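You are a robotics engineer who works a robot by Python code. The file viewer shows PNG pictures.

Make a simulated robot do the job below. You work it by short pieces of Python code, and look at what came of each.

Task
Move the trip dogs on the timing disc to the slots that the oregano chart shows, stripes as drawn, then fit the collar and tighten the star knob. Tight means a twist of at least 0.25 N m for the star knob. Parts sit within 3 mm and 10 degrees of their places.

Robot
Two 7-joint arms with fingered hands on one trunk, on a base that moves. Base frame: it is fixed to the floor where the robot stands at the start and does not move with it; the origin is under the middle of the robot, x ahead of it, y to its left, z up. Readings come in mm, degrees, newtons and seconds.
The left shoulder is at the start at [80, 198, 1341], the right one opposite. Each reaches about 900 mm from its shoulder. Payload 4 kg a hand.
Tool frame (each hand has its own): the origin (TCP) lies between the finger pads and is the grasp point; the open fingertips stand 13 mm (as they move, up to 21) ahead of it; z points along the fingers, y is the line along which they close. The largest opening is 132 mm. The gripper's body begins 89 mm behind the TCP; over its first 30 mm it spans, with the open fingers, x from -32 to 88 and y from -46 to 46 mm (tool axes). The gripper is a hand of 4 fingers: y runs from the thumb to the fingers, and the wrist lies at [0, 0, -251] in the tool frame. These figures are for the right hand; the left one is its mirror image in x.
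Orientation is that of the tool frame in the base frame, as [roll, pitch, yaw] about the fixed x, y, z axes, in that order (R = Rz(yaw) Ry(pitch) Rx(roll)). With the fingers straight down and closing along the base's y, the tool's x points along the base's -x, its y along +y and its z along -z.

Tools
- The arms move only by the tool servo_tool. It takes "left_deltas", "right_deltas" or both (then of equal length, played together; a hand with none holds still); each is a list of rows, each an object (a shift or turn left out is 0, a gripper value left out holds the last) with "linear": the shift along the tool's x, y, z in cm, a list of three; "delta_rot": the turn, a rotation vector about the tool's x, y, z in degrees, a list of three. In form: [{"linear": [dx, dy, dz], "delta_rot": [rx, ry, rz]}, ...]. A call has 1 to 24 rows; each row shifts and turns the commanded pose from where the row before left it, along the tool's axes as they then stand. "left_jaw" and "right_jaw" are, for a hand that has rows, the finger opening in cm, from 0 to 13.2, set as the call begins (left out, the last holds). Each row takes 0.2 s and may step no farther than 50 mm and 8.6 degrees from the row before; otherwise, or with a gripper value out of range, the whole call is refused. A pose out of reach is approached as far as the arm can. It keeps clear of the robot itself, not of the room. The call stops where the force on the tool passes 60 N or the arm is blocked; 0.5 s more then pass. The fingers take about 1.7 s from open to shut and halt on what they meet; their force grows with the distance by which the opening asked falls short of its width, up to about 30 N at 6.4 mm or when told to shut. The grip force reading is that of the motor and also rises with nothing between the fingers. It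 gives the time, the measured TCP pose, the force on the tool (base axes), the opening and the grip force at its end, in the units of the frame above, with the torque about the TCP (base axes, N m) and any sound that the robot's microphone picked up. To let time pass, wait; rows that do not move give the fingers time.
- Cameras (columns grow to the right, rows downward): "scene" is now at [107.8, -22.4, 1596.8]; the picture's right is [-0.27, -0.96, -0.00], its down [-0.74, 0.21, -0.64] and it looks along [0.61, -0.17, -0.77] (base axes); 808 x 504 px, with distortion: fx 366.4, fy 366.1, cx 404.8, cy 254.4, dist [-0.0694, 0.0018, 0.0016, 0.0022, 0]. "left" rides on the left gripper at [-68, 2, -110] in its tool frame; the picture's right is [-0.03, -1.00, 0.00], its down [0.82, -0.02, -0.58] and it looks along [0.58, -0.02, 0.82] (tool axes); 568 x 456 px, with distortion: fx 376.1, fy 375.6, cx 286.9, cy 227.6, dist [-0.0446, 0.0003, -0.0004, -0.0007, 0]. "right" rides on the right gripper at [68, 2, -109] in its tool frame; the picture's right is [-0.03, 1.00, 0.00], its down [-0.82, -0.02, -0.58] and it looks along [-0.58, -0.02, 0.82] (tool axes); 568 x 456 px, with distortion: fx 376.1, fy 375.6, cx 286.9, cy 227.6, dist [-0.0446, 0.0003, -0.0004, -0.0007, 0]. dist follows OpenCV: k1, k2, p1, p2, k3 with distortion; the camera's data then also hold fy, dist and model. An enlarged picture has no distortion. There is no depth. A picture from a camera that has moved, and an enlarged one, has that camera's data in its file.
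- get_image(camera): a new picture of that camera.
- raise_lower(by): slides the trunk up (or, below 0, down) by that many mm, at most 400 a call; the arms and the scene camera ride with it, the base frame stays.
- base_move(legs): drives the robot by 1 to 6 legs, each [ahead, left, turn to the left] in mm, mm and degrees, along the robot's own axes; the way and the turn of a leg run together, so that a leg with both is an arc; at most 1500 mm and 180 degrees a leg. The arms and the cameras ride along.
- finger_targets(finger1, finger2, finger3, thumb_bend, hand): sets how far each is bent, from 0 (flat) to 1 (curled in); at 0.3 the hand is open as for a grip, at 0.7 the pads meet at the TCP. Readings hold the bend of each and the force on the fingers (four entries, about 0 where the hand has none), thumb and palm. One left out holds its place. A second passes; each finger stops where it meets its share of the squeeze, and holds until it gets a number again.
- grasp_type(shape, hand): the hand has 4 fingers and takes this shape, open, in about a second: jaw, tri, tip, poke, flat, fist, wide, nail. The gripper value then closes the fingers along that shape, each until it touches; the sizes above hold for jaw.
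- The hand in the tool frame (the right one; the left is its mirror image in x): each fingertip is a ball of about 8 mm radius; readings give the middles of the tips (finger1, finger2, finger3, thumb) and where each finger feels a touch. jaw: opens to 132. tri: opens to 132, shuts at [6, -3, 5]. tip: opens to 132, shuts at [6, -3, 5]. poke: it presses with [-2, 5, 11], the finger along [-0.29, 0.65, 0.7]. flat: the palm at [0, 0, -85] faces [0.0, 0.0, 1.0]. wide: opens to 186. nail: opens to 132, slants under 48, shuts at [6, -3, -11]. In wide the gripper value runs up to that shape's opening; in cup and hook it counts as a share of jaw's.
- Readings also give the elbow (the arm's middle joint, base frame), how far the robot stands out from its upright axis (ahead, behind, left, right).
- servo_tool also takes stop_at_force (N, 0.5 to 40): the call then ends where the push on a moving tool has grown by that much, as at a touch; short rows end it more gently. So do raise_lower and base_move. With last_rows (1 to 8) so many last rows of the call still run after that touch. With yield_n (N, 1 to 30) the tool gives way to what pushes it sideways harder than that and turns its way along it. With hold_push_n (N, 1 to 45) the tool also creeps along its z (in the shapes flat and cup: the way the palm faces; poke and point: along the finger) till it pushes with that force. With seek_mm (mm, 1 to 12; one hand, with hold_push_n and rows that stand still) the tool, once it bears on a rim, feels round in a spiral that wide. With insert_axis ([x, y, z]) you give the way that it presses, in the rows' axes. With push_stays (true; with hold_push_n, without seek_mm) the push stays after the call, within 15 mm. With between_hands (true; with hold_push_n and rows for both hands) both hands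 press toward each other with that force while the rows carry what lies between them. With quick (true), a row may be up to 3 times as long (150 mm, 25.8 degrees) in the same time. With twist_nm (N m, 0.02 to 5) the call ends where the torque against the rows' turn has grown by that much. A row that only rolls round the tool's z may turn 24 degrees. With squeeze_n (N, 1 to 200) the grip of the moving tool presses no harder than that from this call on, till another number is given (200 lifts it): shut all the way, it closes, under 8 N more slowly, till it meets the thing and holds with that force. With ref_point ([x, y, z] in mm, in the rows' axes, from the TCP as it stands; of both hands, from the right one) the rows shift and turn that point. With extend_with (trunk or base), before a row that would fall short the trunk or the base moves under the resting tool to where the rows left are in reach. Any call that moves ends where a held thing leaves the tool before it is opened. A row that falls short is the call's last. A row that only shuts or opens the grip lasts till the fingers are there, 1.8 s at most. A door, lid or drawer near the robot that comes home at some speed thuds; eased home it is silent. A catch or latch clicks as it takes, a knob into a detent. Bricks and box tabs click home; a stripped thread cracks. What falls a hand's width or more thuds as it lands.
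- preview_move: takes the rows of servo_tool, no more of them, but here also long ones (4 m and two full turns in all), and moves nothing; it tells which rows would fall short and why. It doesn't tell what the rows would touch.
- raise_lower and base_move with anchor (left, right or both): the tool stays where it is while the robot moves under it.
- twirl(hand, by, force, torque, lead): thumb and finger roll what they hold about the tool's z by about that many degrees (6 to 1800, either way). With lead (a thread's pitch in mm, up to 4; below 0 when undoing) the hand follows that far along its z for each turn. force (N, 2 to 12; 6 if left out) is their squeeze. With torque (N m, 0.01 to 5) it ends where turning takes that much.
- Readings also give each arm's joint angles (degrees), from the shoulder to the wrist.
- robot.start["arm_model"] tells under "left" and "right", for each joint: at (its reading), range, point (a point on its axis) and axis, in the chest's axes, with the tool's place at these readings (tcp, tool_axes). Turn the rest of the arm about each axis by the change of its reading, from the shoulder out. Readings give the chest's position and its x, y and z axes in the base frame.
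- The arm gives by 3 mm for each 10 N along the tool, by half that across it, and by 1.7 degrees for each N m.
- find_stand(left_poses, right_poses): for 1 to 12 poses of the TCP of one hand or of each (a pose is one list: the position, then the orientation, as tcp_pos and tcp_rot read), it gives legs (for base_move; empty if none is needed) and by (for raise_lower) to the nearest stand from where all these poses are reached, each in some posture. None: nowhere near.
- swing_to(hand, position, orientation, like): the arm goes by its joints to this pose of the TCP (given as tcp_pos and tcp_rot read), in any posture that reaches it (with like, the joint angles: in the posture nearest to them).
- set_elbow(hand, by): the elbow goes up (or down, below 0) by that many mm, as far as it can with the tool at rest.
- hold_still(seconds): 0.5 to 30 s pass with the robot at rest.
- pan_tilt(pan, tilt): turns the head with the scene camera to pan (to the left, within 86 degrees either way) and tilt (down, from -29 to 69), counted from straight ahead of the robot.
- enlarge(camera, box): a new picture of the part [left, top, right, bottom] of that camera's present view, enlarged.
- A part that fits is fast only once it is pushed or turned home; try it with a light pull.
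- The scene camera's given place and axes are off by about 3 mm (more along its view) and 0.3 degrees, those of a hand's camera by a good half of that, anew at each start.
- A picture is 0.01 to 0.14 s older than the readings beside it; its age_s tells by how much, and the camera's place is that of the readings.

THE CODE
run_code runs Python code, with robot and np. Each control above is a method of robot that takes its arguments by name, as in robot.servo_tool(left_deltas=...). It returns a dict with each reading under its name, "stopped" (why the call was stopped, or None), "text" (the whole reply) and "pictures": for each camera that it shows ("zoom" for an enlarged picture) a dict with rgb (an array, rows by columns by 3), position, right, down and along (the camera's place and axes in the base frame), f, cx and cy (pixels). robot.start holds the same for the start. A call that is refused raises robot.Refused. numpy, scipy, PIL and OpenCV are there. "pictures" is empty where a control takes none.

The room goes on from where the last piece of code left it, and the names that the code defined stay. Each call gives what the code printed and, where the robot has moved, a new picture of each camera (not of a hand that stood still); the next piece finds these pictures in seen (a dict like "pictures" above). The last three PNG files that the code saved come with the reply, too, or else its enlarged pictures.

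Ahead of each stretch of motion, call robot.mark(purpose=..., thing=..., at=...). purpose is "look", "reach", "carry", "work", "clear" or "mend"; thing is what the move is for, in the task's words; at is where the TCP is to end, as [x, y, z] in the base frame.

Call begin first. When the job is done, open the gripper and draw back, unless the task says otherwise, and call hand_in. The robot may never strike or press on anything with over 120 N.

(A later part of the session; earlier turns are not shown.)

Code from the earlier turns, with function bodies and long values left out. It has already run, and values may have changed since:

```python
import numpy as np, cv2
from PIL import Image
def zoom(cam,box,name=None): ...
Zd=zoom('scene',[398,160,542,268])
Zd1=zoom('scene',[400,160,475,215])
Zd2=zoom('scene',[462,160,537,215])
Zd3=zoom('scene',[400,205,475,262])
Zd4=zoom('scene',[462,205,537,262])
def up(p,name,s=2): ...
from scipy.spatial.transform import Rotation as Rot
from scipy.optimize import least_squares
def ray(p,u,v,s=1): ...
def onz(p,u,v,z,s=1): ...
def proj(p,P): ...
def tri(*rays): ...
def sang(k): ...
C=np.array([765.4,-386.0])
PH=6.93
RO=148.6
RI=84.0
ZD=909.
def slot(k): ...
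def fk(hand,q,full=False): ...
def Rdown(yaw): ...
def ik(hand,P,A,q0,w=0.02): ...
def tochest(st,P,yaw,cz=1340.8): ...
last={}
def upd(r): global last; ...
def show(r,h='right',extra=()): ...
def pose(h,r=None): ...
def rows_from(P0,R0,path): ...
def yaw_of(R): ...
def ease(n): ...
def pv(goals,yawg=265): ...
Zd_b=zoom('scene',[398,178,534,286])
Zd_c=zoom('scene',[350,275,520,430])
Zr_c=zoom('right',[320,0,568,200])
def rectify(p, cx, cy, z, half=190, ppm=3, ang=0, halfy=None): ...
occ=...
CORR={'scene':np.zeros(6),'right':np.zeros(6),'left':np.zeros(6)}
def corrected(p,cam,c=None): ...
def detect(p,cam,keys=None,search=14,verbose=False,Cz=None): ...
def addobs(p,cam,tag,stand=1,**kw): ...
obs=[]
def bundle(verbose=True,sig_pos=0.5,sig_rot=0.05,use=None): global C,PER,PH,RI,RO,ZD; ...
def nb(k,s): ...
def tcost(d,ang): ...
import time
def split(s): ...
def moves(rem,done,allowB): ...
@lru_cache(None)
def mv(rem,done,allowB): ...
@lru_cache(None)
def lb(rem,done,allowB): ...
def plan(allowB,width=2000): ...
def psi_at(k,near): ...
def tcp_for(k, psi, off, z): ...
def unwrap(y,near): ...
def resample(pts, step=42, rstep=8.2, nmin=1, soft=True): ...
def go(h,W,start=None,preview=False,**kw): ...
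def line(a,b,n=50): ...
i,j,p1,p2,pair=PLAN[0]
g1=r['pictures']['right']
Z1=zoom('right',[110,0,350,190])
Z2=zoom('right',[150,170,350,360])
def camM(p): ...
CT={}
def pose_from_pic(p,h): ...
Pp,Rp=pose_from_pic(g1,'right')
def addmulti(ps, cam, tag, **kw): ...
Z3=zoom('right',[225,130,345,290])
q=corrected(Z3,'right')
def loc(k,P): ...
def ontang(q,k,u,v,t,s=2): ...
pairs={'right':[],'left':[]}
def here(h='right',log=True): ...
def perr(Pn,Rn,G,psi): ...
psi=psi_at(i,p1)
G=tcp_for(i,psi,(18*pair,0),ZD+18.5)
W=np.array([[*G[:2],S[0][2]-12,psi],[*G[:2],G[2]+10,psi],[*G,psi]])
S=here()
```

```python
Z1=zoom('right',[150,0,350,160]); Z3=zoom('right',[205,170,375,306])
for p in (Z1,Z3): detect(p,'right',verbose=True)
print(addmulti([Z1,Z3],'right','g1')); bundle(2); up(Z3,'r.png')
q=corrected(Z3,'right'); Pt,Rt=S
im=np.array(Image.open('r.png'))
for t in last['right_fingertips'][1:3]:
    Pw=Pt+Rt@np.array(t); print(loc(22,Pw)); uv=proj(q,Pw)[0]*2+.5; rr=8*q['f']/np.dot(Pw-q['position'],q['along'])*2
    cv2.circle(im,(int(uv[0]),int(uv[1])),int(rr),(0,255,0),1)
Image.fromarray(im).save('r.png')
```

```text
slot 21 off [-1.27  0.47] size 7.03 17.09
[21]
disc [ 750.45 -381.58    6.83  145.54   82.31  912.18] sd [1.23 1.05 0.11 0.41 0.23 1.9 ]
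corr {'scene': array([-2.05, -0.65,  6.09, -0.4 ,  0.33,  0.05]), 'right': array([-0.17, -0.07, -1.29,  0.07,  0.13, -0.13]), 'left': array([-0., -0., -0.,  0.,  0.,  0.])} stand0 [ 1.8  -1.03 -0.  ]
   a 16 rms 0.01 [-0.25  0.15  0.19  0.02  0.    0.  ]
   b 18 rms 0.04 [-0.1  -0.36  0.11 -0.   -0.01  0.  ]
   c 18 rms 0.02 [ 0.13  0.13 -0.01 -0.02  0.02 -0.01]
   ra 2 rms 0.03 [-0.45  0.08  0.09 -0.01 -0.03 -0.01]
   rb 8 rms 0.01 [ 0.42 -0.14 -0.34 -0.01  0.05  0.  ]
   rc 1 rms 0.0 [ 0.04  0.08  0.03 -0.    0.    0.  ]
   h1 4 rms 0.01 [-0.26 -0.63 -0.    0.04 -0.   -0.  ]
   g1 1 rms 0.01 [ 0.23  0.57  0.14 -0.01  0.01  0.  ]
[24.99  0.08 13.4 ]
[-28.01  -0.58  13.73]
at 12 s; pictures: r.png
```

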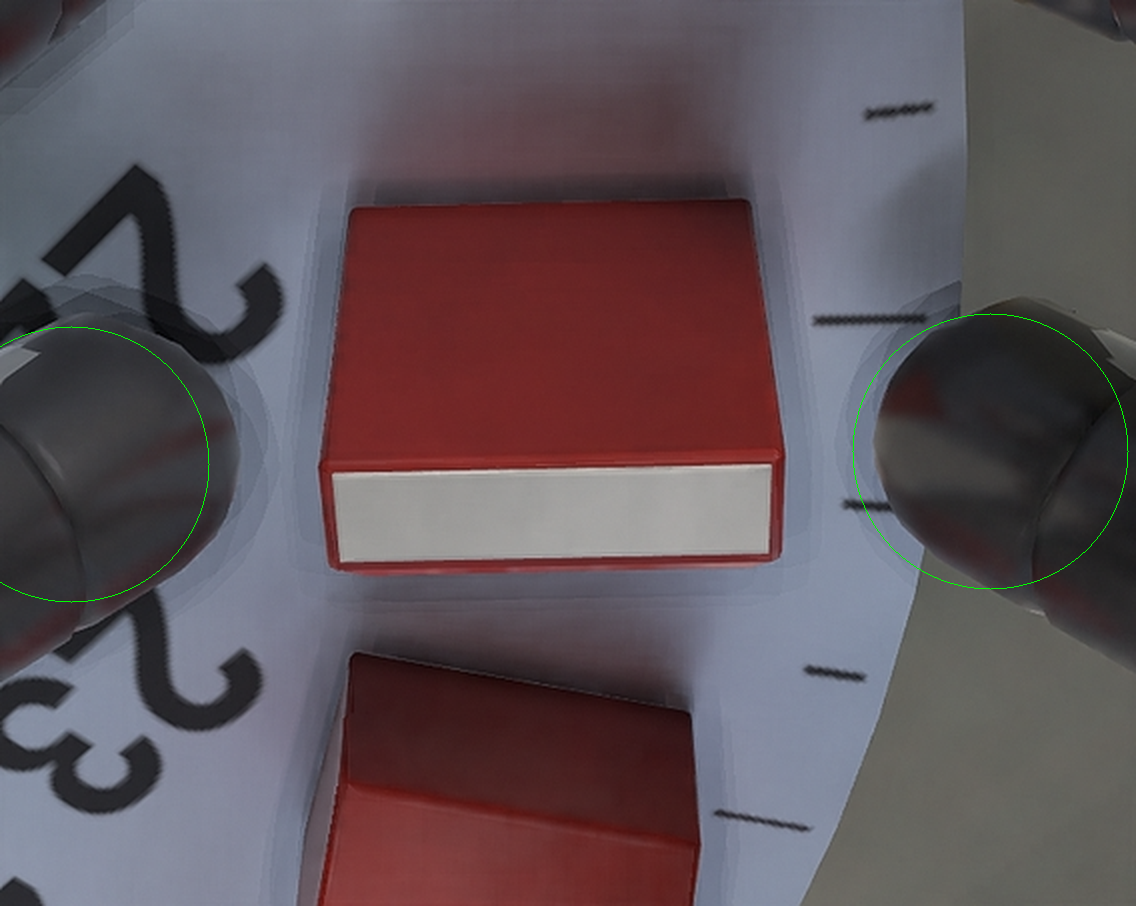

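```python
robot.mark(purpose='reach',thing='red trip dog in slot 22',at=G.tolist())
r=upd(robot.servo_tool(right_deltas=[{}],right_jaw=1.6)); show(r,extra=('finger forces','fingertips','bend')); print([l for l in r['text'].split('\n') if not l.startswith('left')])
S=here(); print('cam-based err',perr(*S,G,psi),pairs['right'][-1])
Z3=zoom('right',[205,170,375,306]); up(Z3,'r.png')
Z1=zoom('right',[150,0,350,160]); detect(Z1,'right',verbose=True)
```

```text
t 13.8 stop None right [826.1, -257.4, 930.9] [179.9, 0.0, 141.8] F [0.2, -0.2, 1.9] T [-0.03, -0.02, -0.01] w 16.9 g 0.1
    finger forces [0.1, 1.7, 1.7, 0.0, 0.0, 0.0]
    fingertips [[17.1, 15.0, 4.7], [-17.4, 19.2, 5.7], [-18.4, -19.3, 6.4], [17.2, -15.5, 5.2]]
    bend [0.66, 0.63, 0.63, 0.65]
['t: 13.8', 'right_tcp_pos: [826.1, -257.4, 930.9]', 'right_tcp_rot: [179.9, 0.0, 141.8]', 'right_force: [0.2, -0.2, 1.9]', 'right_mean force: [0.02, 0.05, 0.09]', 'right_ft_torque: [-0.03, -0.02, -0.01]', 'right_width: 16.9', 'right_grasp_force: 0.1', 'right_shape: tip', 'right_bend: [0.66, 0.63, 0.63, 0.65]', 'right_finger forces: [0.1, 1.7, 1.7, 0.0, 0.0, 0.0]', 'right_fingertips: [[17.1, 15.0, 4.7], [-17.4, 19.2, 5.7], [-18.4, -19.3, 6.4], [17.2, -15.5, 5.2]]', 'right_touch: [-, [-18.0, 12.2, 6.4], [-17.8, -11.1, 6.5], -]', 'right_joint angles: [-16.7, 6.2, 33.7, 65.3, 131.5, 132.5, 101.3]', 'right_elbow: [542.3, -371.6, 1139.5]', "right joints allow a turn about the tool's z of: [70.0, -290.0]", 'trunk travel left (down, up): [-820.0, 20.0]', 'robot x, y, heading: [301.7, -239.4, 5.2]', 'stands out: [580.0, 275.0, 428.0, 281.0]', 'chest position: [305.0, -238.8, 1410.8]', 'chest axes: [[0.9962, 0.0873, -0.0014], [-0.0873, 0.9962, -0.0006], [0.0014, 0.0007, 1.0]]', 'head pan, tilt: [-15.7, 50.4]']
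cam-based err (array([-0.26, -0.43,  1.44]), array([ 0.31, -0.01, -0.17])) (array([  67.61,    2.34, -110.5 ]), array([-0.15,  0.19,  0.18]))
at 14 s; pictures: scene, right, r.png
```

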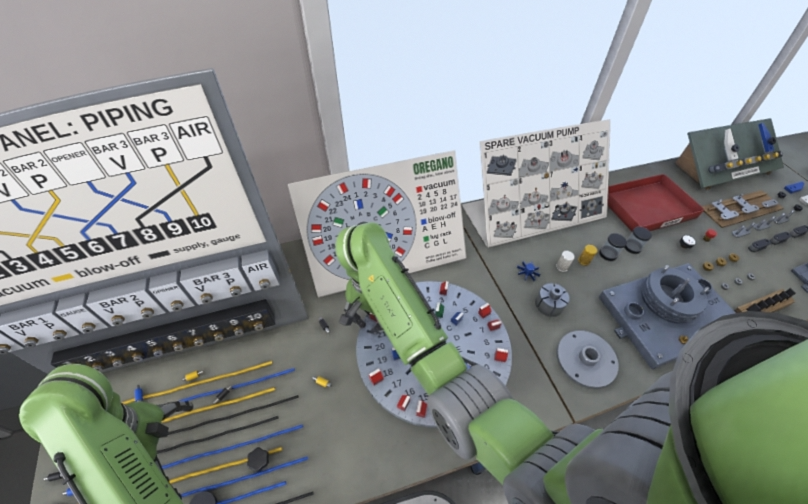

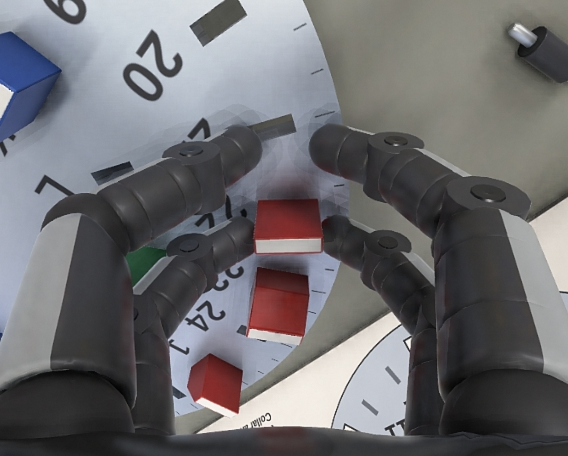

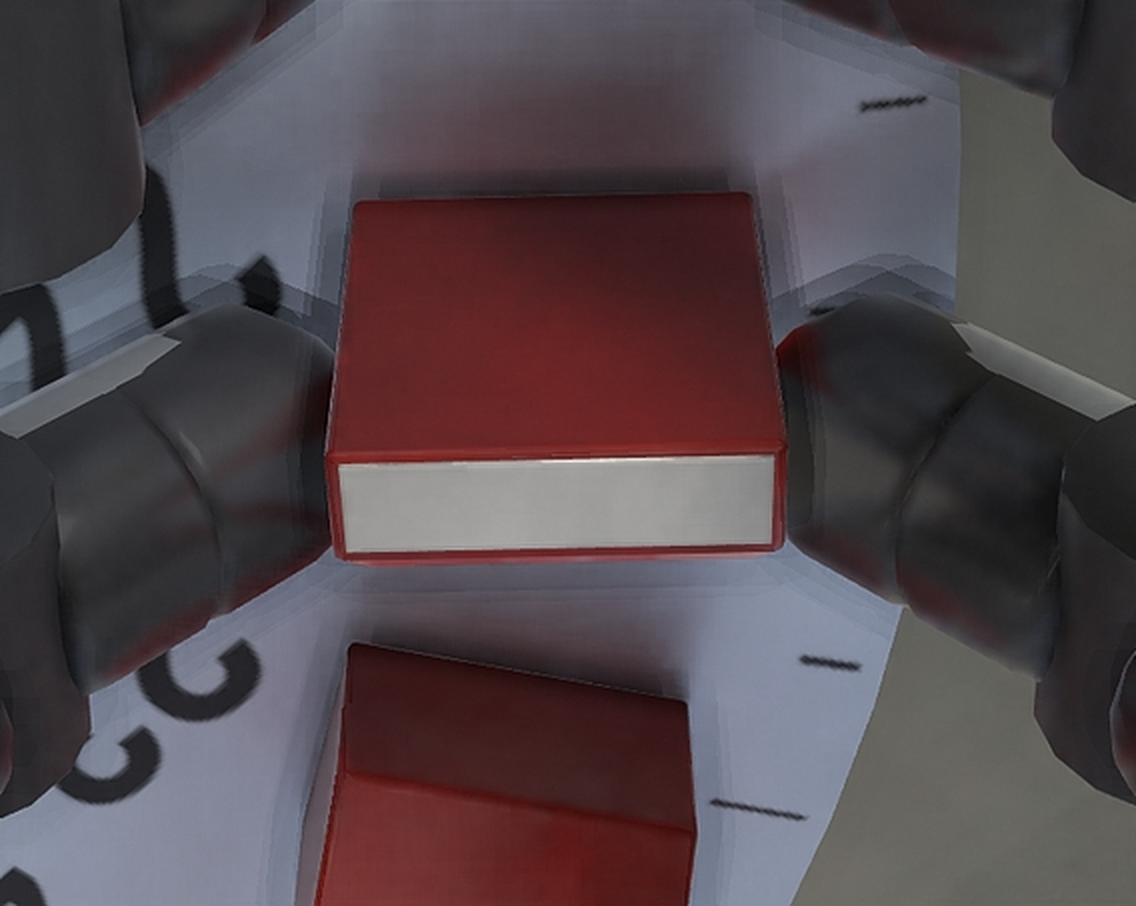

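```python
r=upd(robot.servo_tool(right_deltas=[{}],right_jaw=0,squeeze_n=24)); show(r,extra=('finger forces','fingertips','bend','touch','mean force'))
S=here(); print('cam-based err',perr(*S,G,psi),pairs['right'][-1])
Z3=zoom('right',[205,170,375,306]); up(Z3,'r.png')
```

```text
t 15.3 stop None right [827.4, -257.5, 929.7] [179.9, -0.1, 141.8] F [0.0, 0.2, 0.1] T [-0.02, -0.02, 0.0] w 5.9 g 24.2
    finger forces [0.0, 21.9, 22.0, 0.0, 0.0, 0.0]
    fingertips [[18.2, 6.2, 3.8], [-18.2, 17.4, 4.5], [-17.6, -16.2, 5.4], [18.6, -3.9, 4.3]]
    bend [0.71, 0.65, 0.65, 0.72]
    touch [None, [-18.4, 12.7, 4.4], [-18.2, -11.0, 4.3], None]
    mean force [-0.04, -0.11, 1.17]
cam-based err (array([-1.52, -1.7 ,  1.33]), array([ 0.2 ,  0.21, -0.23])) (array([  68.9 ,    0.34, -111.58]), array([0.07, 0.19, 0.24]))
at 15 s; pictures: scene, right, r.png
```

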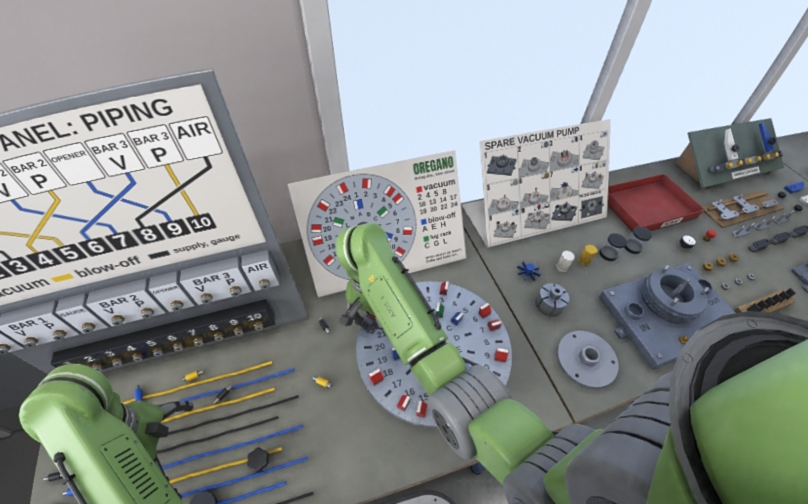

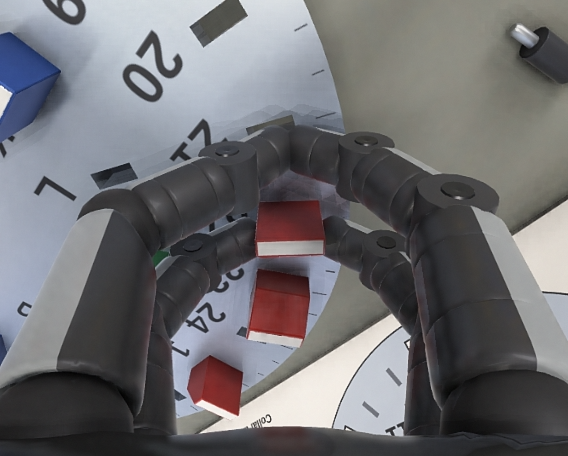

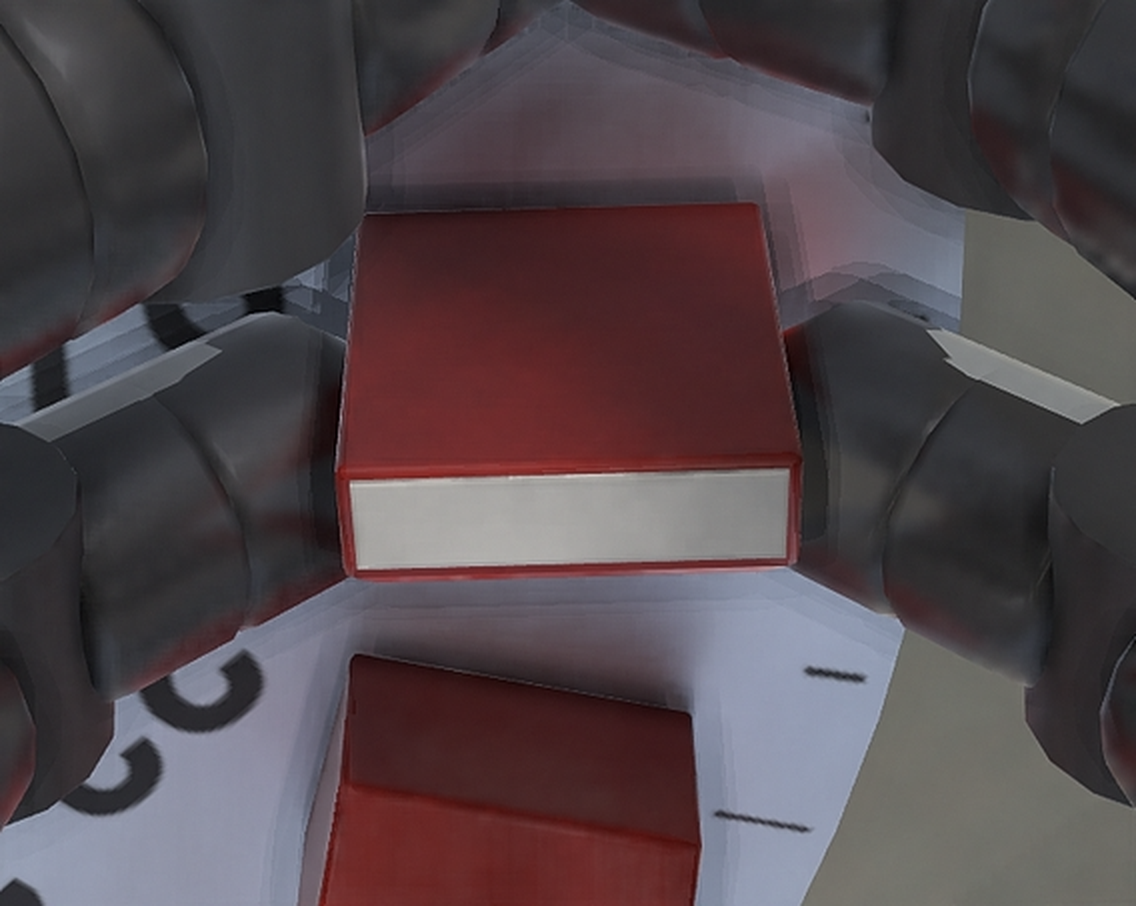

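```python
from scipy.ndimage import map_coordinates as mc
occ0=dict(occ)
PPM=4; HALF=180
def d2w(xy,z=0):   # disc frame (x toward slot 1) -> base
    a=np.radians(PH); xy=np.atleast_2d(xy)
    return np.stack([C[0]+xy[:,0]*np.cos(a)-xy[:,1]*np.sin(a),C[1]+xy[:,0]*np.sin(a)+xy[:,1]*np.cos(a),np.full(len(xy),ZD)+z],1)
def dslot(k):
    a=np.radians(-sang(k)); return (RI if isinstance(k,str) else RO)*np.array([np.cos(a),np.sin(a)]),a
N=2*HALF*PPM; gg=(np.arange(N)-(N-1)/2)/PPM; GU,GV=np.meshgrid(gg,gg); GRID=np.stack([-GV.ravel(),-GU.ravel()],1)
def dogbox(k,m=1.5):
    c,a=dslot(k); er=np.array([np.cos(a),np.sin(a)]); et=np.array([np.sin(a),-np.cos(a)])
    return [(c+er*r_+et*t_,h) for r_ in(-12-m,12+m) for t_ in(-8.5-m,8.5+m) for h in(0,26+m)]
ref=np.zeros((N,N));wt=np.zeros((N,N))
def homog(p,cam):
    d=detect(p,cam,search=16); A=np.array([dslot(k)[0] for k in d]); B=np.array([(v[0]-[p['cx'],p['cy']])/p['f'] for v in d.values()])
    Hh,_=cv2.findHomography(A,B*1000,0); return Hh
Ha,Hb,Hc=homog(Zd,'scene'),homog(Zd_b,'scene'),homog(Zd_c,'scene')
for p,Hh,w in [(Zd1,Ha,2),(Zd2,Ha,2),(Zd3,Ha,2),(Zd4,Ha,2),(Zd_b,Hb,.3),(Zd_c,Hc,1)]:
    def pj(xy): return cv2.perspectiveTransform(np.array(xy,float)[None],Hh)[0]/1000*p['f']+[p['cx'],p['cy']]
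    q=corrected(p,'scene'); mask=np.ones(p['rgb'].shape[:2],np.uint8); mask[:3]=0;mask[-3:]=0;mask[:,:3]=0;mask[:,-3:]=0
    for bx in [dogbox(k) for k in occ0]+[[(np.array([x,y]),h) for x in(-7,7) for y in(-7,7) for h in(0,32)]]:
        pts=np.array([pj([xy])[0]+proj(q,d2w(xy,h))[0]-proj(q,d2w(xy,0))[0] for xy,h in bx])
        cv2.fillConvexPoly(mask,cv2.convexHull(pts.astype(np.int32)),0)
    uv=pj(GRID).astype(np.float32); mu,mv_=uv[:,0].reshape(N,N),uv[:,1].reshape(N,N)
    g=cv2.remap(p['rgb'].astype(np.float32).mean(2),mu,mv_,cv2.INTER_CUBIC); m=cv2.remap(mask,mu,mv_,cv2.INTER_NEAREST).astype(float)
    m*=(np.hypot(GU,GV)<171)
    bg=cv2.GaussianBlur(cv2.dilate((g*m).astype(np.float32),np.ones((25,25)))*m,(0,0),12)/np.maximum(cv2.GaussianBlur(m,(0,0),12),1e-3)
    ref+=w*m*g/np.maximum(bg,1);wt+=w*m
REF=np.where(wt>0,ref/np.maximum(wt,1e-6),0).astype(np.float32); RV=wt>0
Image.fromarray((REF*240).clip(0,255).astype(np.uint8)).save('ref.png')
```

```text
at 15 s; pictures: ref.png
```

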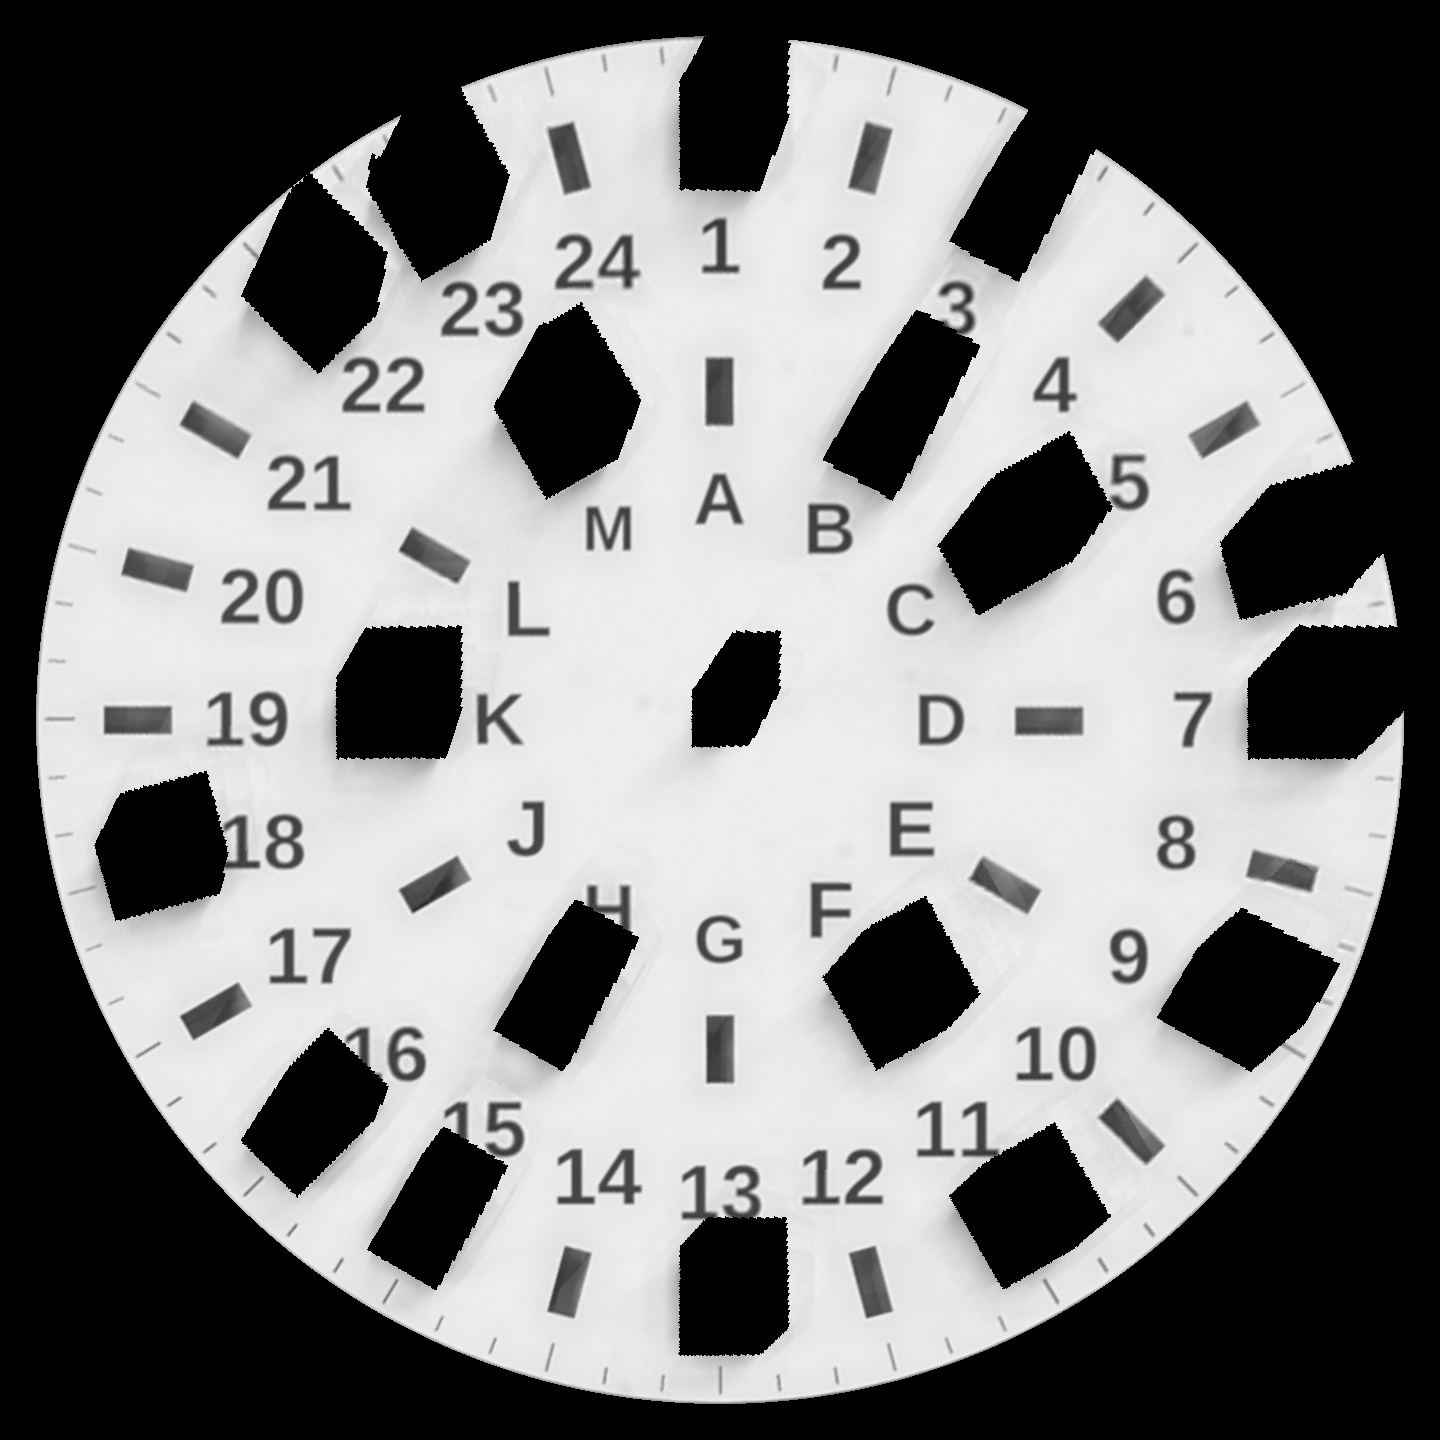

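```python
# fill ticks by symmetry and draw all slots
st=[]
for m in range(24):
    Mr=cv2.getRotationMatrix2D(((N-1)/2,(N-1)/2),15*m,1)
    a_=cv2.warpAffine(REF,Mr,(N,N)); v_=cv2.warpAffine(RV.astype(np.float32),Mr,(N,N))>0.99
    st.append(np.where(v_,a_,np.nan))
import warnings; warnings.simplefilter('ignore')
rr_=np.hypot(GU,GV); band=(rr_>134)&(rr_<170.5)
med=np.nanmedian(np.array([s_[band] for s_ in st]),0); REF2=REF.copy(); RV2=RV.copy()
b2=band&((rr_>158)|~RV); REF2[b2]=np.nan_to_num(med,nan=0.96)[b2[band]]; RV2[b2]=True; RV2[rr_>170.3]=False
del st
def topix(xy): return np.array([(N-1)/2-xy[1]*PPM,(N-1)/2-xy[0]*PPM])
def topos(uv): return np.array([((N-1)/2-uv[1])/PPM,((N-1)/2-uv[0])/PPM])
HP=20
valid=cv2.erode(RV2.astype(np.uint8),np.ones((2*HP+1,2*HP+1),np.uint8))
valid[(rr_>134)&(rr_<158)]=0; valid[(rr_>68)&(rr_<98)]=0
pts=cv2.goodFeaturesToTrack(cv2.GaussianBlur(REF2,(0,0),1),600,0.02,20,mask=valid,blockSize=25)[:,0].round().astype(int)
FE=[(u,v) for u,v in pts]; print(len(FE))
RO0=RO
BOX=[[0,0,284,228],[284,0,568,228],[0,200,284,428],[284,200,568,428]]
def shots(cam): return [zoom(cam,b) for b in BOX]
def setpose(p,Pc,Mc):
    q=dict(p); q['position']=Pc; q['right'],q['down'],q['along']=Mc[:,0],Mc[:,1],Mc[:,2]; return q
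def matches(ps,Pc,Mc,srch=16,thr=0.9):
    out=[]; g1_=(np.arange(-HP-srch,HP+srch+1)); U,V=np.meshgrid(g1_,g1_); sc=RO/RO0
    for p in ps:
        q=setpose(p,Pc,Mc); g=p['rgb'].astype(np.float32).mean(2); Hh,Ww=g.shape
        cen=d2w(np.array([topos(f) for f in FE])*sc); uv=proj(q,cen); dep=(cen-Pc)@Mc[:,2]
        for f,c,dp in zip(FE,uv,dep):
            if dp<30 or not(8<c[0]<Ww-8 and 8<c[1]<Hh-8): continue
            xy=np.stack([((N-1)/2-(f[1]+V.ravel()))/PPM,((N-1)/2-(f[0]+U.ravel()))/PPM],1)*sc
            m=proj(q,d2w(xy)).astype(np.float32)
            patch=cv2.remap(g,m[:,0].reshape(U.shape),m[:,1].reshape(U.shape),cv2.INTER_LINEAR,borderValue=0)
            patch=cv2.GaussianBlur(patch,(0,0),1.3)
            T=REF2[f[1]-HP:f[1]+HP+1,f[0]-HP:f[0]+HP+1]
            s=cv2.matchTemplate(patch,T,cv2.TM_CCOEFF_NORMED); iy,ix=np.unravel_index(s.argmax(),s.shape)
            if s[iy,ix]<thr or not(0<ix<2*srch and 0<iy<2*srch): continue
            dx=0.5*(s[iy,ix-1]-s[iy,ix+1])/(s[iy,ix-1]-2*s[iy,ix]+s[iy,ix+1]); dy=0.5*(s[iy-1,ix]-s[iy+1,ix])/(s[iy-1,ix]-2*s[iy,ix]+s[iy+1,ix])
            w=d2w(topos((f[0]+ix-srch+dx,f[1]+iy-srch+dy))*sc); px=proj(q,w)[0]
            out.append((topos(f)*sc,(px-[p['cx'],p['cy']])/p['f'],0.12))
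        for k,v in detect(q,'none',search=8).items():
            out+= [(dslot(k)[0],(v[0]-[p['cx'],p['cy']])/p['f'],0.07)]
    return out
CORR['none']=np.zeros(6)
def pnp(ms,Pc,Mc,sp=1.2,sr=0.2):
    Xw=d2w(np.array([m[0] for m in ms])); n_=np.array([m[1] for m in ms]); sg=np.array([m[2] for m in ms])[:,None]
    def res(x):
        c=(Xw-Pc-x[:3])@(Rot.from_rotvec(x[3:],degrees=True).as_matrix()@Mc)
        return np.r_[((c[:,:2]/c[:,2:]-n_)*c[:,2:]/sg).ravel(),x[:3]/sp,x[3:]/sr]
    s=least_squares(res,np.zeros(6),loss='soft_l1',f_scale=3); s=least_squares(res,s.x,loss='cauchy',f_scale=2)
    e=np.linalg.norm(s.fun[:-6].reshape(-1,2)*sg,axis=1)
    return Pc+s.x[:3],Rot.from_rotvec(s.x[3:],degrees=True).as_matrix()@Mc,e,s.x
def locate(cam,ps=None,verbose=True):
    ps=ps or shots(cam); q=corrected(ps[0],cam); Pc,Mc=q['position'],camM(q)
    ms=matches(ps,Pc,Mc)
    if len(ms)<4: print('few matches',len(ms)); return Pc,Mc,ps,ms
    P2,M2,e,x=pnp(ms,Pc,Mc)
    if verbose: print(f' locate: {len(ms)} pts, inl {(e<0.3).sum()}, med {np.median(e):.2f}, shift {x}')
    return P2,M2,ps,ms
t0=time.time(); Pc,Mc,ps,ms=locate('right'); print(time.time()-t0,Pc)
print([m[0].round(0).tolist() for m in ms])
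Image.fromarray(np.vstack([np.hstack([p['rgb'] for p in ps[:2]]),np.hstack([p['rgb'] for p in ps[2:]])])).save('r.png')
```

```text
112
 locate: 13 pts, inl 13, med 0.06, shift [ 1.34  0.84 -2.16  0.1  -0.02  0.1 ]
4.939286470413208 [ 774.11 -213.68 1040.26]
[[35.0, 118.0], [35.0, 109.0], [27.0, 109.0], [24.0, 50.0], [27.0, 116.0], [55.0, 110.0], [27.0, 122.0], [34.0, 52.0], [23.0, 45.0], [119.0, 35.0], [110.0, 38.0], [119.0, 24.0], [111.0, 32.0]]
at 15 s; pictures: r.png
```

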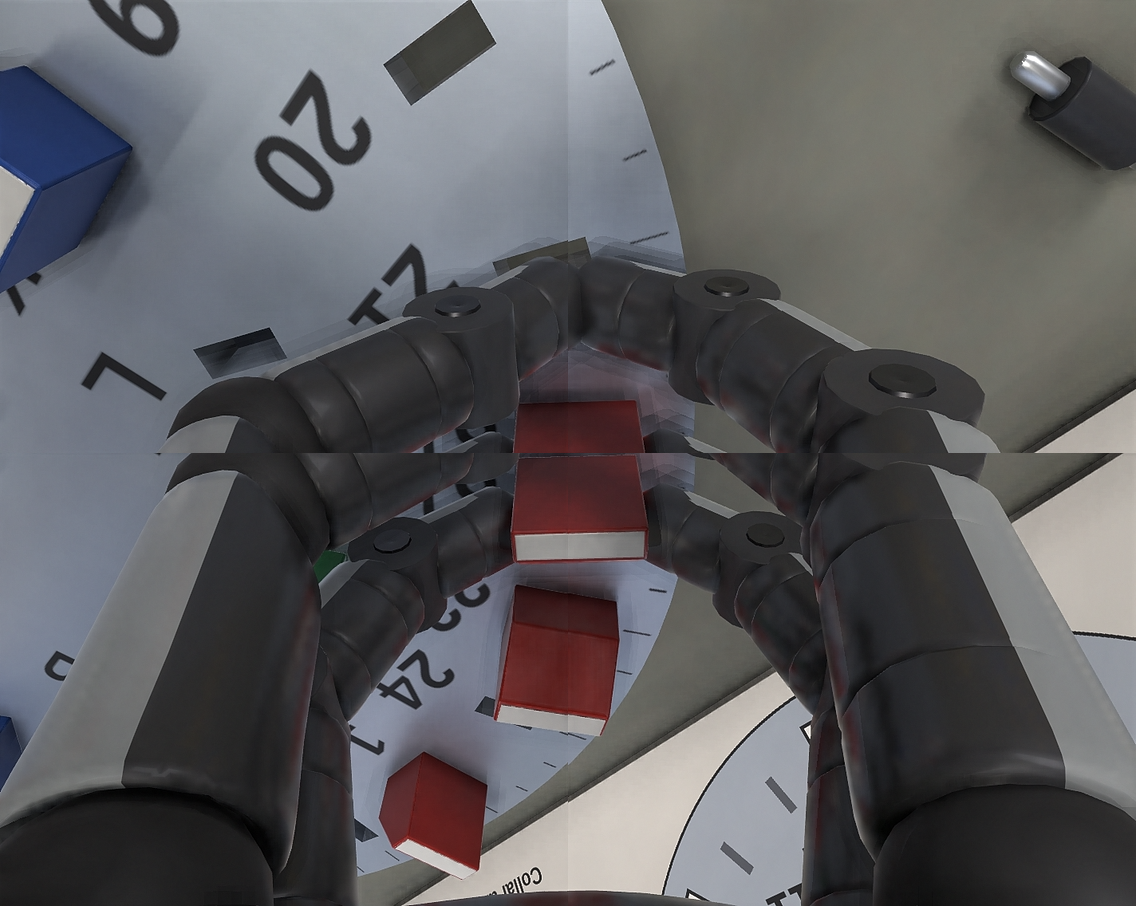

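```python
DIM=np.array([12.,8.5,26.,12.,6.,11.4,8.0,3.0])  # half length, half width, height, knee, top width, stripe half length, stripe s1, s0
def dogverts(D):
    L,Wd,H,Kn,Tw,sl_,s1,s0=D
    body=np.array([[s,l,h] for s,h in[(Wd,0),(Wd,H),(Wd-Tw,H),(-Wd,Kn),(-Wd,0)] for l in(-L,L)])
    return body,np.array([[s1,-sl_,H],[s1,sl_,H],[s0,sl_,H],[s0,-sl_,H]])
def dogpose(k,sg):
    c,a=slot(k); return np.r_[c,ZD],Rot.from_euler('z',a-90*sg,degrees=True).as_matrix()   # x toward the stripe
def chroma(rgb,col):
    f=rgb.astype(np.float32)+6; r_,g_,b_=f[...,0],f[...,1],f[...,2]; s=r_+g_+b_
    return {'r':(r_-(g_+b_)/2)/s,'g':(g_-(r_+b_)/2)/s,'b':(b_-(r_+g_)/2)/s}[col]
def dogedges(q,col,P,R,D,srch_mm,ch):
    body,stp=dogverts(D); V=np.vstack([body,stp]); uv=proj(q,V@R.T+P)
    ppm=q['f']/np.dot(P+R[:,2]*13-q['position'],q['along']); sr=max(3,srch_mm*ppm)
    hull=cv2.convexHull(uv[:10].astype(np.float32),returnPoints=False)[:,0]
    E=[(hull[a],hull[(a+1)%len(hull)],0) for a in range(len(hull))]+[(10+a,10+(a+1)%4,1) for a in range(4)]
    out=[];ts=np.arange(-sr,sr+.01,.5); Hh,Ww=ch.shape; lum=q['rgb'][...,1 if col=='r' else 0].astype(np.float32)
    for a,b,isS in E:
        d=uv[b]-uv[a]; Ln=np.linalg.norm(d)
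        if Ln<2*ppm: continue
        n=np.array([d[1],-d[0]])/Ln; cen=uv[10:].mean(0) if isS else uv[:10].mean(0)
        if n@(uv[a]-cen)<0: n=-n
        for u in np.linspace(.12,.88,max(3,int(Ln/ppm/1.2))):
            c=uv[a]+d*u; pp=c+ts[:,None]*n
            if pp.min()<1 or pp[:,0].max()>Ww-2 or pp[:,1].max()>Hh-2: continue
            pr=np.mean([mc(lum if isS else ch,(pp+o*d/Ln)[:,::-1].T,order=1) for o in(-1,0,1)],0)
            g=-np.gradient(np.convolve(pr,[.25,.5,.25],'same'))[2:-2]; jx=g.argmax()
            if jx<2 or jx>len(g)-3: continue
            drop=pr[max(jx-3,0)]-pr[min(jx+7,len(pr)-1)]
            if drop<(40 if isS else 0.07): continue
            w=np.clip(g[jx-2:jx+3],0,None); t=(w*ts[2:-2][jx-2:jx+3]).sum()/w.sum()
            out.append((a,b,u,c+t*n,n,ppm,isS))
    return out
def edgeres(q,es,P,R,D):
    V=np.vstack(dogverts(D))@R.T+P
    X=np.array([V[a]+(V[b]-V[a])*u for a,b,u,*_ in es]); uv=proj(q,X)
    # distance of the found point to the projected edge
    ua=proj(q,V); o=[]
    for (a,b,u,pt,n,ppm,_) in es:
        d=ua[b]-ua[a]; nn=np.array([d[1],-d[0]])/np.linalg.norm(d); nn*=np.sign(nn@n); o.append((pt-ua[a])@nn/ppm)
    return np.array(o)
def drawdog(q,P,R,D,es=(),s=2,im=None):
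    if im is None: im=cv2.resize(q['rgb'],None,fx=s,fy=s,interpolation=cv2.INTER_CUBIC)
    body,stp=dogverts(D); ub=(proj(q,body@R.T+P)+.5)*s-.5; us=(proj(q,stp@R.T+P)+.5)*s-.5
    cv2.polylines(im,[(cv2.convexHull(ub.astype(np.float32))*16).astype(np.int32)],True,(255,255,0),1,cv2.LINE_AA,4); cv2.polylines(im,[(us*16).astype(np.int32)],True,(0,255,255),1,cv2.LINE_AA,4)
    for e in es: cv2.circle(im,tuple(((e[3]+.5)*s-.5).round().astype(int).tolist()),2,(0,255,0),-1)
    return im
Za=setpose(zoom('right',[170,185,340,425]),Pc,Mc)
views=[(Za,23),(Za,1),(setpose(ps[0],Pc,Mc),'K')]
qc=corrected(Zd_c,'scene',CORR['scene']+PER['c']); views+=[(qc,k) for k in occ0]
chs={}
x=np.r_[DIM,np.zeros(2*len(views))]
for it,sr in enumerate((1.5,1.0,0.6)):
    ES=[]
    for n_,(q,k) in enumerate(views):
        P_,R_=dogpose(k,occ0[k][1]); ES.append(dogedges(q,occ0[k][0],P_+np.r_[x[8+2*n_:10+2*n_],0],R_,x[:8],sr,chroma(q['rgb'],occ0[k][0])))
    def res(x):
        o=[]
        for n_,(q,k) in enumerate(views):
            P_,R_=dogpose(k,occ0[k][1])
            if ES[n_]: o+=list(edgeres(q,ES[n_],P_+np.r_[x[8+2*n_:10+2*n_],0],R_,x[:8])/(0.1 if n_<3 else 0.4))
        return np.r_[o,x[8:]/0.1]
    x=least_squares(res,x,loss='soft_l1').x; print(x[:8],x[8:14])
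DIM=x[:8]
im=drawdog(Za,*dogpose(23,1),DIM,ES[0]); im=drawdog(Za,*dogpose(1,-1),DIM,ES[1],im=im); im=drawdog(Za,*dogpose(22,-1),DIM,im=im); Image.fromarray(im).save('r.png')
```

```text
[11.65  8.6  26.1  12.96  6.14 11.31  8.46  2.63] [ 0.18  0.05 -0.09  0.18  0.42  0.15]
[11.65  8.63 26.1  12.83  6.22 11.3   8.44  2.63] [ 0.2   0.04 -0.09  0.17  0.36  0.12]
[11.66  8.59 26.11 12.91  6.17 11.31  8.46  2.65] [ 0.14  0.05 -0.09  0.19  0.41  0.11]
at 15 s; pictures: r.png
```

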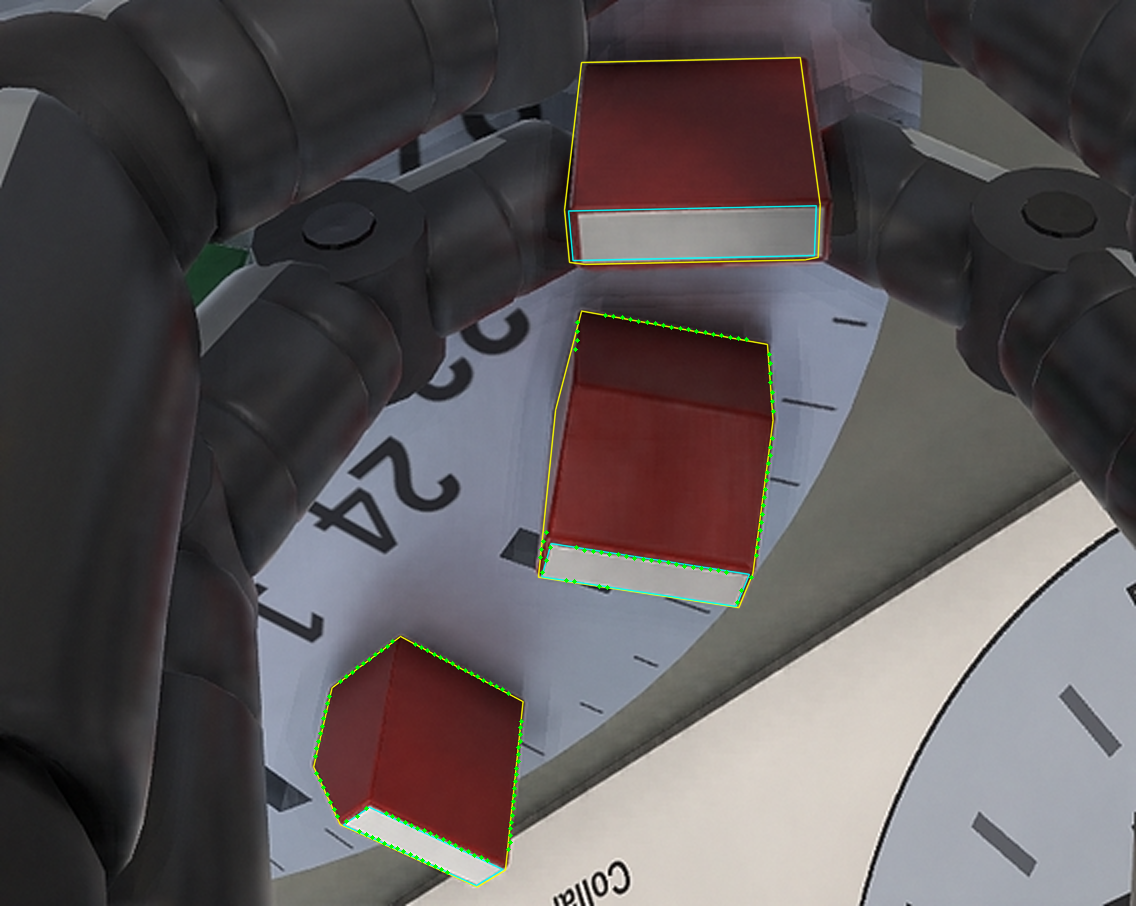

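```python
DIM=np.array([11.85,8.55,26.1,12.9,6.15,11.25,8.15,2.9])
CT0={h:CT[h] for h in CT}; rel={'right':[],'left':[]}
for h in rel:
    Pt,Rt=pose(h,robot.start); p=robot.start['pictures'][h]; rel[h].append((Rt.T@(p['position']-Pt),Rt.T@camM(p)))
for a_,b_ in pairs['right']: rel['right'].append((a_,Rot.from_rotvec(b_,degrees=True).as_matrix()@CT0['right'][1]))
def refreshCT(h): CT[h]=(CT[h][0],Rot.from_matrix([m for _,m in rel[h]]).mean().as_matrix())
refreshCT('right')
LOG=[]
def toolpose(h,Pc,Mc):
    Mr=Mc@Rot.from_rotvec(CORR[h][3:],degrees=True).as_matrix().T; Pr=Pc-Mr@CORR[h][:3]
    Rt=Mr@CT[h][1].T; return Pr-Rt@CT[h][0],Rt
def see(h='right',ps=None):
    Pc,Mc,ps,ms=locate(h,ps); Pt,Rt=pose(h); p=ps[0]
    rel[h].append((Rt.T@(p['position']-Pt),Rt.T@camM(p)))
    LOG.append(dict(h=h,ms=ms,RO=RO,cam=(np.array(p['position']),camM(p)),tcp=(Pt,Rt),vis=(Pc,Mc)))
    T=toolpose(h,Pc,Mc)
    print(' tool',T[0],'tilt',Rot.from_matrix(T[1]@Rdown(yaw_of(T[1])).T).as_rotvec(degrees=True)[:2],'yaw',round(yaw_of(T[1]),2),'reading-vis',Pt-T[0])
    return dict(Pc=Pc,Mc=Mc,T=T,ps=ps)
def fitdog(V,col,P0,R0,sp=1.5,sr=4.,name='r.png',srs=(2.0,1.0,0.6)):
    q0=setpose(V['ps'][0],V['Pc'],V['Mc']); full=corrected(robot.start['pictures']['right'],'none'); full=setpose(full,V['Pc'],V['Mc'])
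    c=proj(full,P0+R0[:,2]*10)[0]; c=np.round(c).astype(int)
    q=setpose(zoom('right',[int(c[0]-80),int(c[1]-64),int(c[0]+80),int(c[1]+64)]),V['Pc'],V['Mc']); ch=chroma(q['rgb'],col)
    piv=np.array([0,0,13.]); x=np.zeros(6)
    def PR(x):
        R_=R0@Rot.from_rotvec(x[3:],degrees=True).as_matrix(); return P0+R0@(piv+x[:3])-R_@piv,R_
    for s_ in srs:
        es=dogedges(q,col,*PR(x),DIM,s_,ch)
        s=least_squares(lambda x:np.r_[edgeres(q,es,*PR(x),DIM)/0.15,x[:3]/[sp,sp,sp/2],x[3:]/sr],x,loss='soft_l1'); x=s.x
    print(f' dog fit: {len(es)} pts, med {np.median(np.abs(s.fun[:-6]))*0.15:.2f}, shift(s,l,h) {x[:3]} rot {x[3:]}')
    if name: Image.fromarray(drawdog(q,*PR(x),DIM,es)).save(name)
    return PR(x)
def inhand(V,PRd): return V['T'][1].T@(PRd[0]-V['T'][0]),V['T'][1].T@PRd[1]
V=see(ps=ps); PRd=fitdog(V,'r',*dogpose(22,-1),name='g.png'); IH=inhand(V,PRd); print(IH[0])
def carrypath(S,G,psi,top,r_up=18):
    # straight out of the slot, a rounded way across, straight down to G
    P0=S[0]; y0=unwrap(yaw_of(S[1]),psi0_); pts=[[*P0,y0]]
    z1=P0[2]+r_up; pts.append([P0[0],P0[1],z1,y0])
    for u in np.linspace(0,1,60)[1:]:
        w=u*u*(3-2*u); base=z1+(G[2]-z1)*u; bump=(1-abs(2*u-1)**3)
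        pts.append([*(P0[:2]+(G[:2]-P0[:2])*w),base+(top-base)*bump if top>base else base,y0+(psi-y0)*w])
    return pts
psi0_=psi
psi2=psi_at(j,p2); G2=tcp_for(j,psi2,IH[0][:2],V['T'][0][2]+22)
pts=carrypath(V['T'],G2,psi2,V['T'][0][2]+32,r_up=20)
W=np.vstack([resample(pts[:2],step=10,soft=False),resample(pts[1:],step=30)]); print(W)
robot.mark(purpose='carry',thing='red trip dog to slot 20',at=G2.tolist())
r=go('right',W,start=V['T']); show(r,extra=('finger forces',))
V=see(); print('err',perr(*V['T'],G2,psi2))
PRd=fitdog(V,'r',V['T'][0]+V['T'][1]@IH[0],V['T'][1]@IH[1]); print(inhand(V,PRd)[0],loc(j,PRd[0]))
```

```text
locate: 13 pts, inl 13, med 0.06, shift [ 1.34  0.84 -2.16  0.1  -0.02  0.1 ]
 tool [ 826.84 -257.36  930.02] tilt [0.18 0.1 ] yaw 141.79 reading-vis [ 0.56 -0.14 -0.32]
 dog fit: 112 pts, med 0.16, shift(s,l,h) [ 0.73 -0.79  1.44] rot [0.52 0.75 0.71]
[-16.22   1.34  16.34]
[[ 826.84 -257.36  936.68  141.79]
 [ 826.84 -257.36  943.35  141.79]
 [ 826.84 -257.36  950.02  141.79]
 [ 818.9  -255.06  959.67  145.1 ]
 [ 800.45 -249.72  961.95  152.81]
 [ 781.99 -244.38  961.97  160.51]
 [ 763.54 -239.04  960.11  168.22]
 [ 754.9  -236.54  952.02  171.83]]
t=17.4 n=8 stop=None pos=[ 755.2 -236.9  951.6] err=[ 0.3  -0.36 -0.42] rot=[ 0.23 -0.54  0.27] F=[-0.5, -0.2, 0.4] T=[0.0, 0.01, 0.0] w=5.9 g=23.8 J7=71.7 []
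t 17.4 stop None right [755.2, -236.9, 951.6] [179.7, 0.5, 172.1] F [-0.5, -0.2, 0.4] T [0.0, 0.01, 0.0] w 5.9 g 23.8
    finger forces [0.1, 21.9, 21.9, 0.0, 0.0, 0.0]
 locate: 10 pts, inl 10, med 0.07, shift [ 2.33  0.72 -0.45  0.1   0.07 -0.05]
 tool [ 755.74 -236.2   952.75] tilt [ 0.08 -0.44] yaw 172.14 reading-vis [-0.54 -0.7  -1.15]
err (array([0.84, 0.34, 0.73]), array([ 0.08, -0.44,  0.31]))
 dog fit: 111 pts, med 0.06, shift(s,l,h) [-0.02  0.06 -0.09] rot [ 0.3  -0.43 -0.73]
[-16.14   1.22  16.43] [ 0.46  0.82 24.25]
at 17 s; pictures: scene, right, g.png, r.png
```

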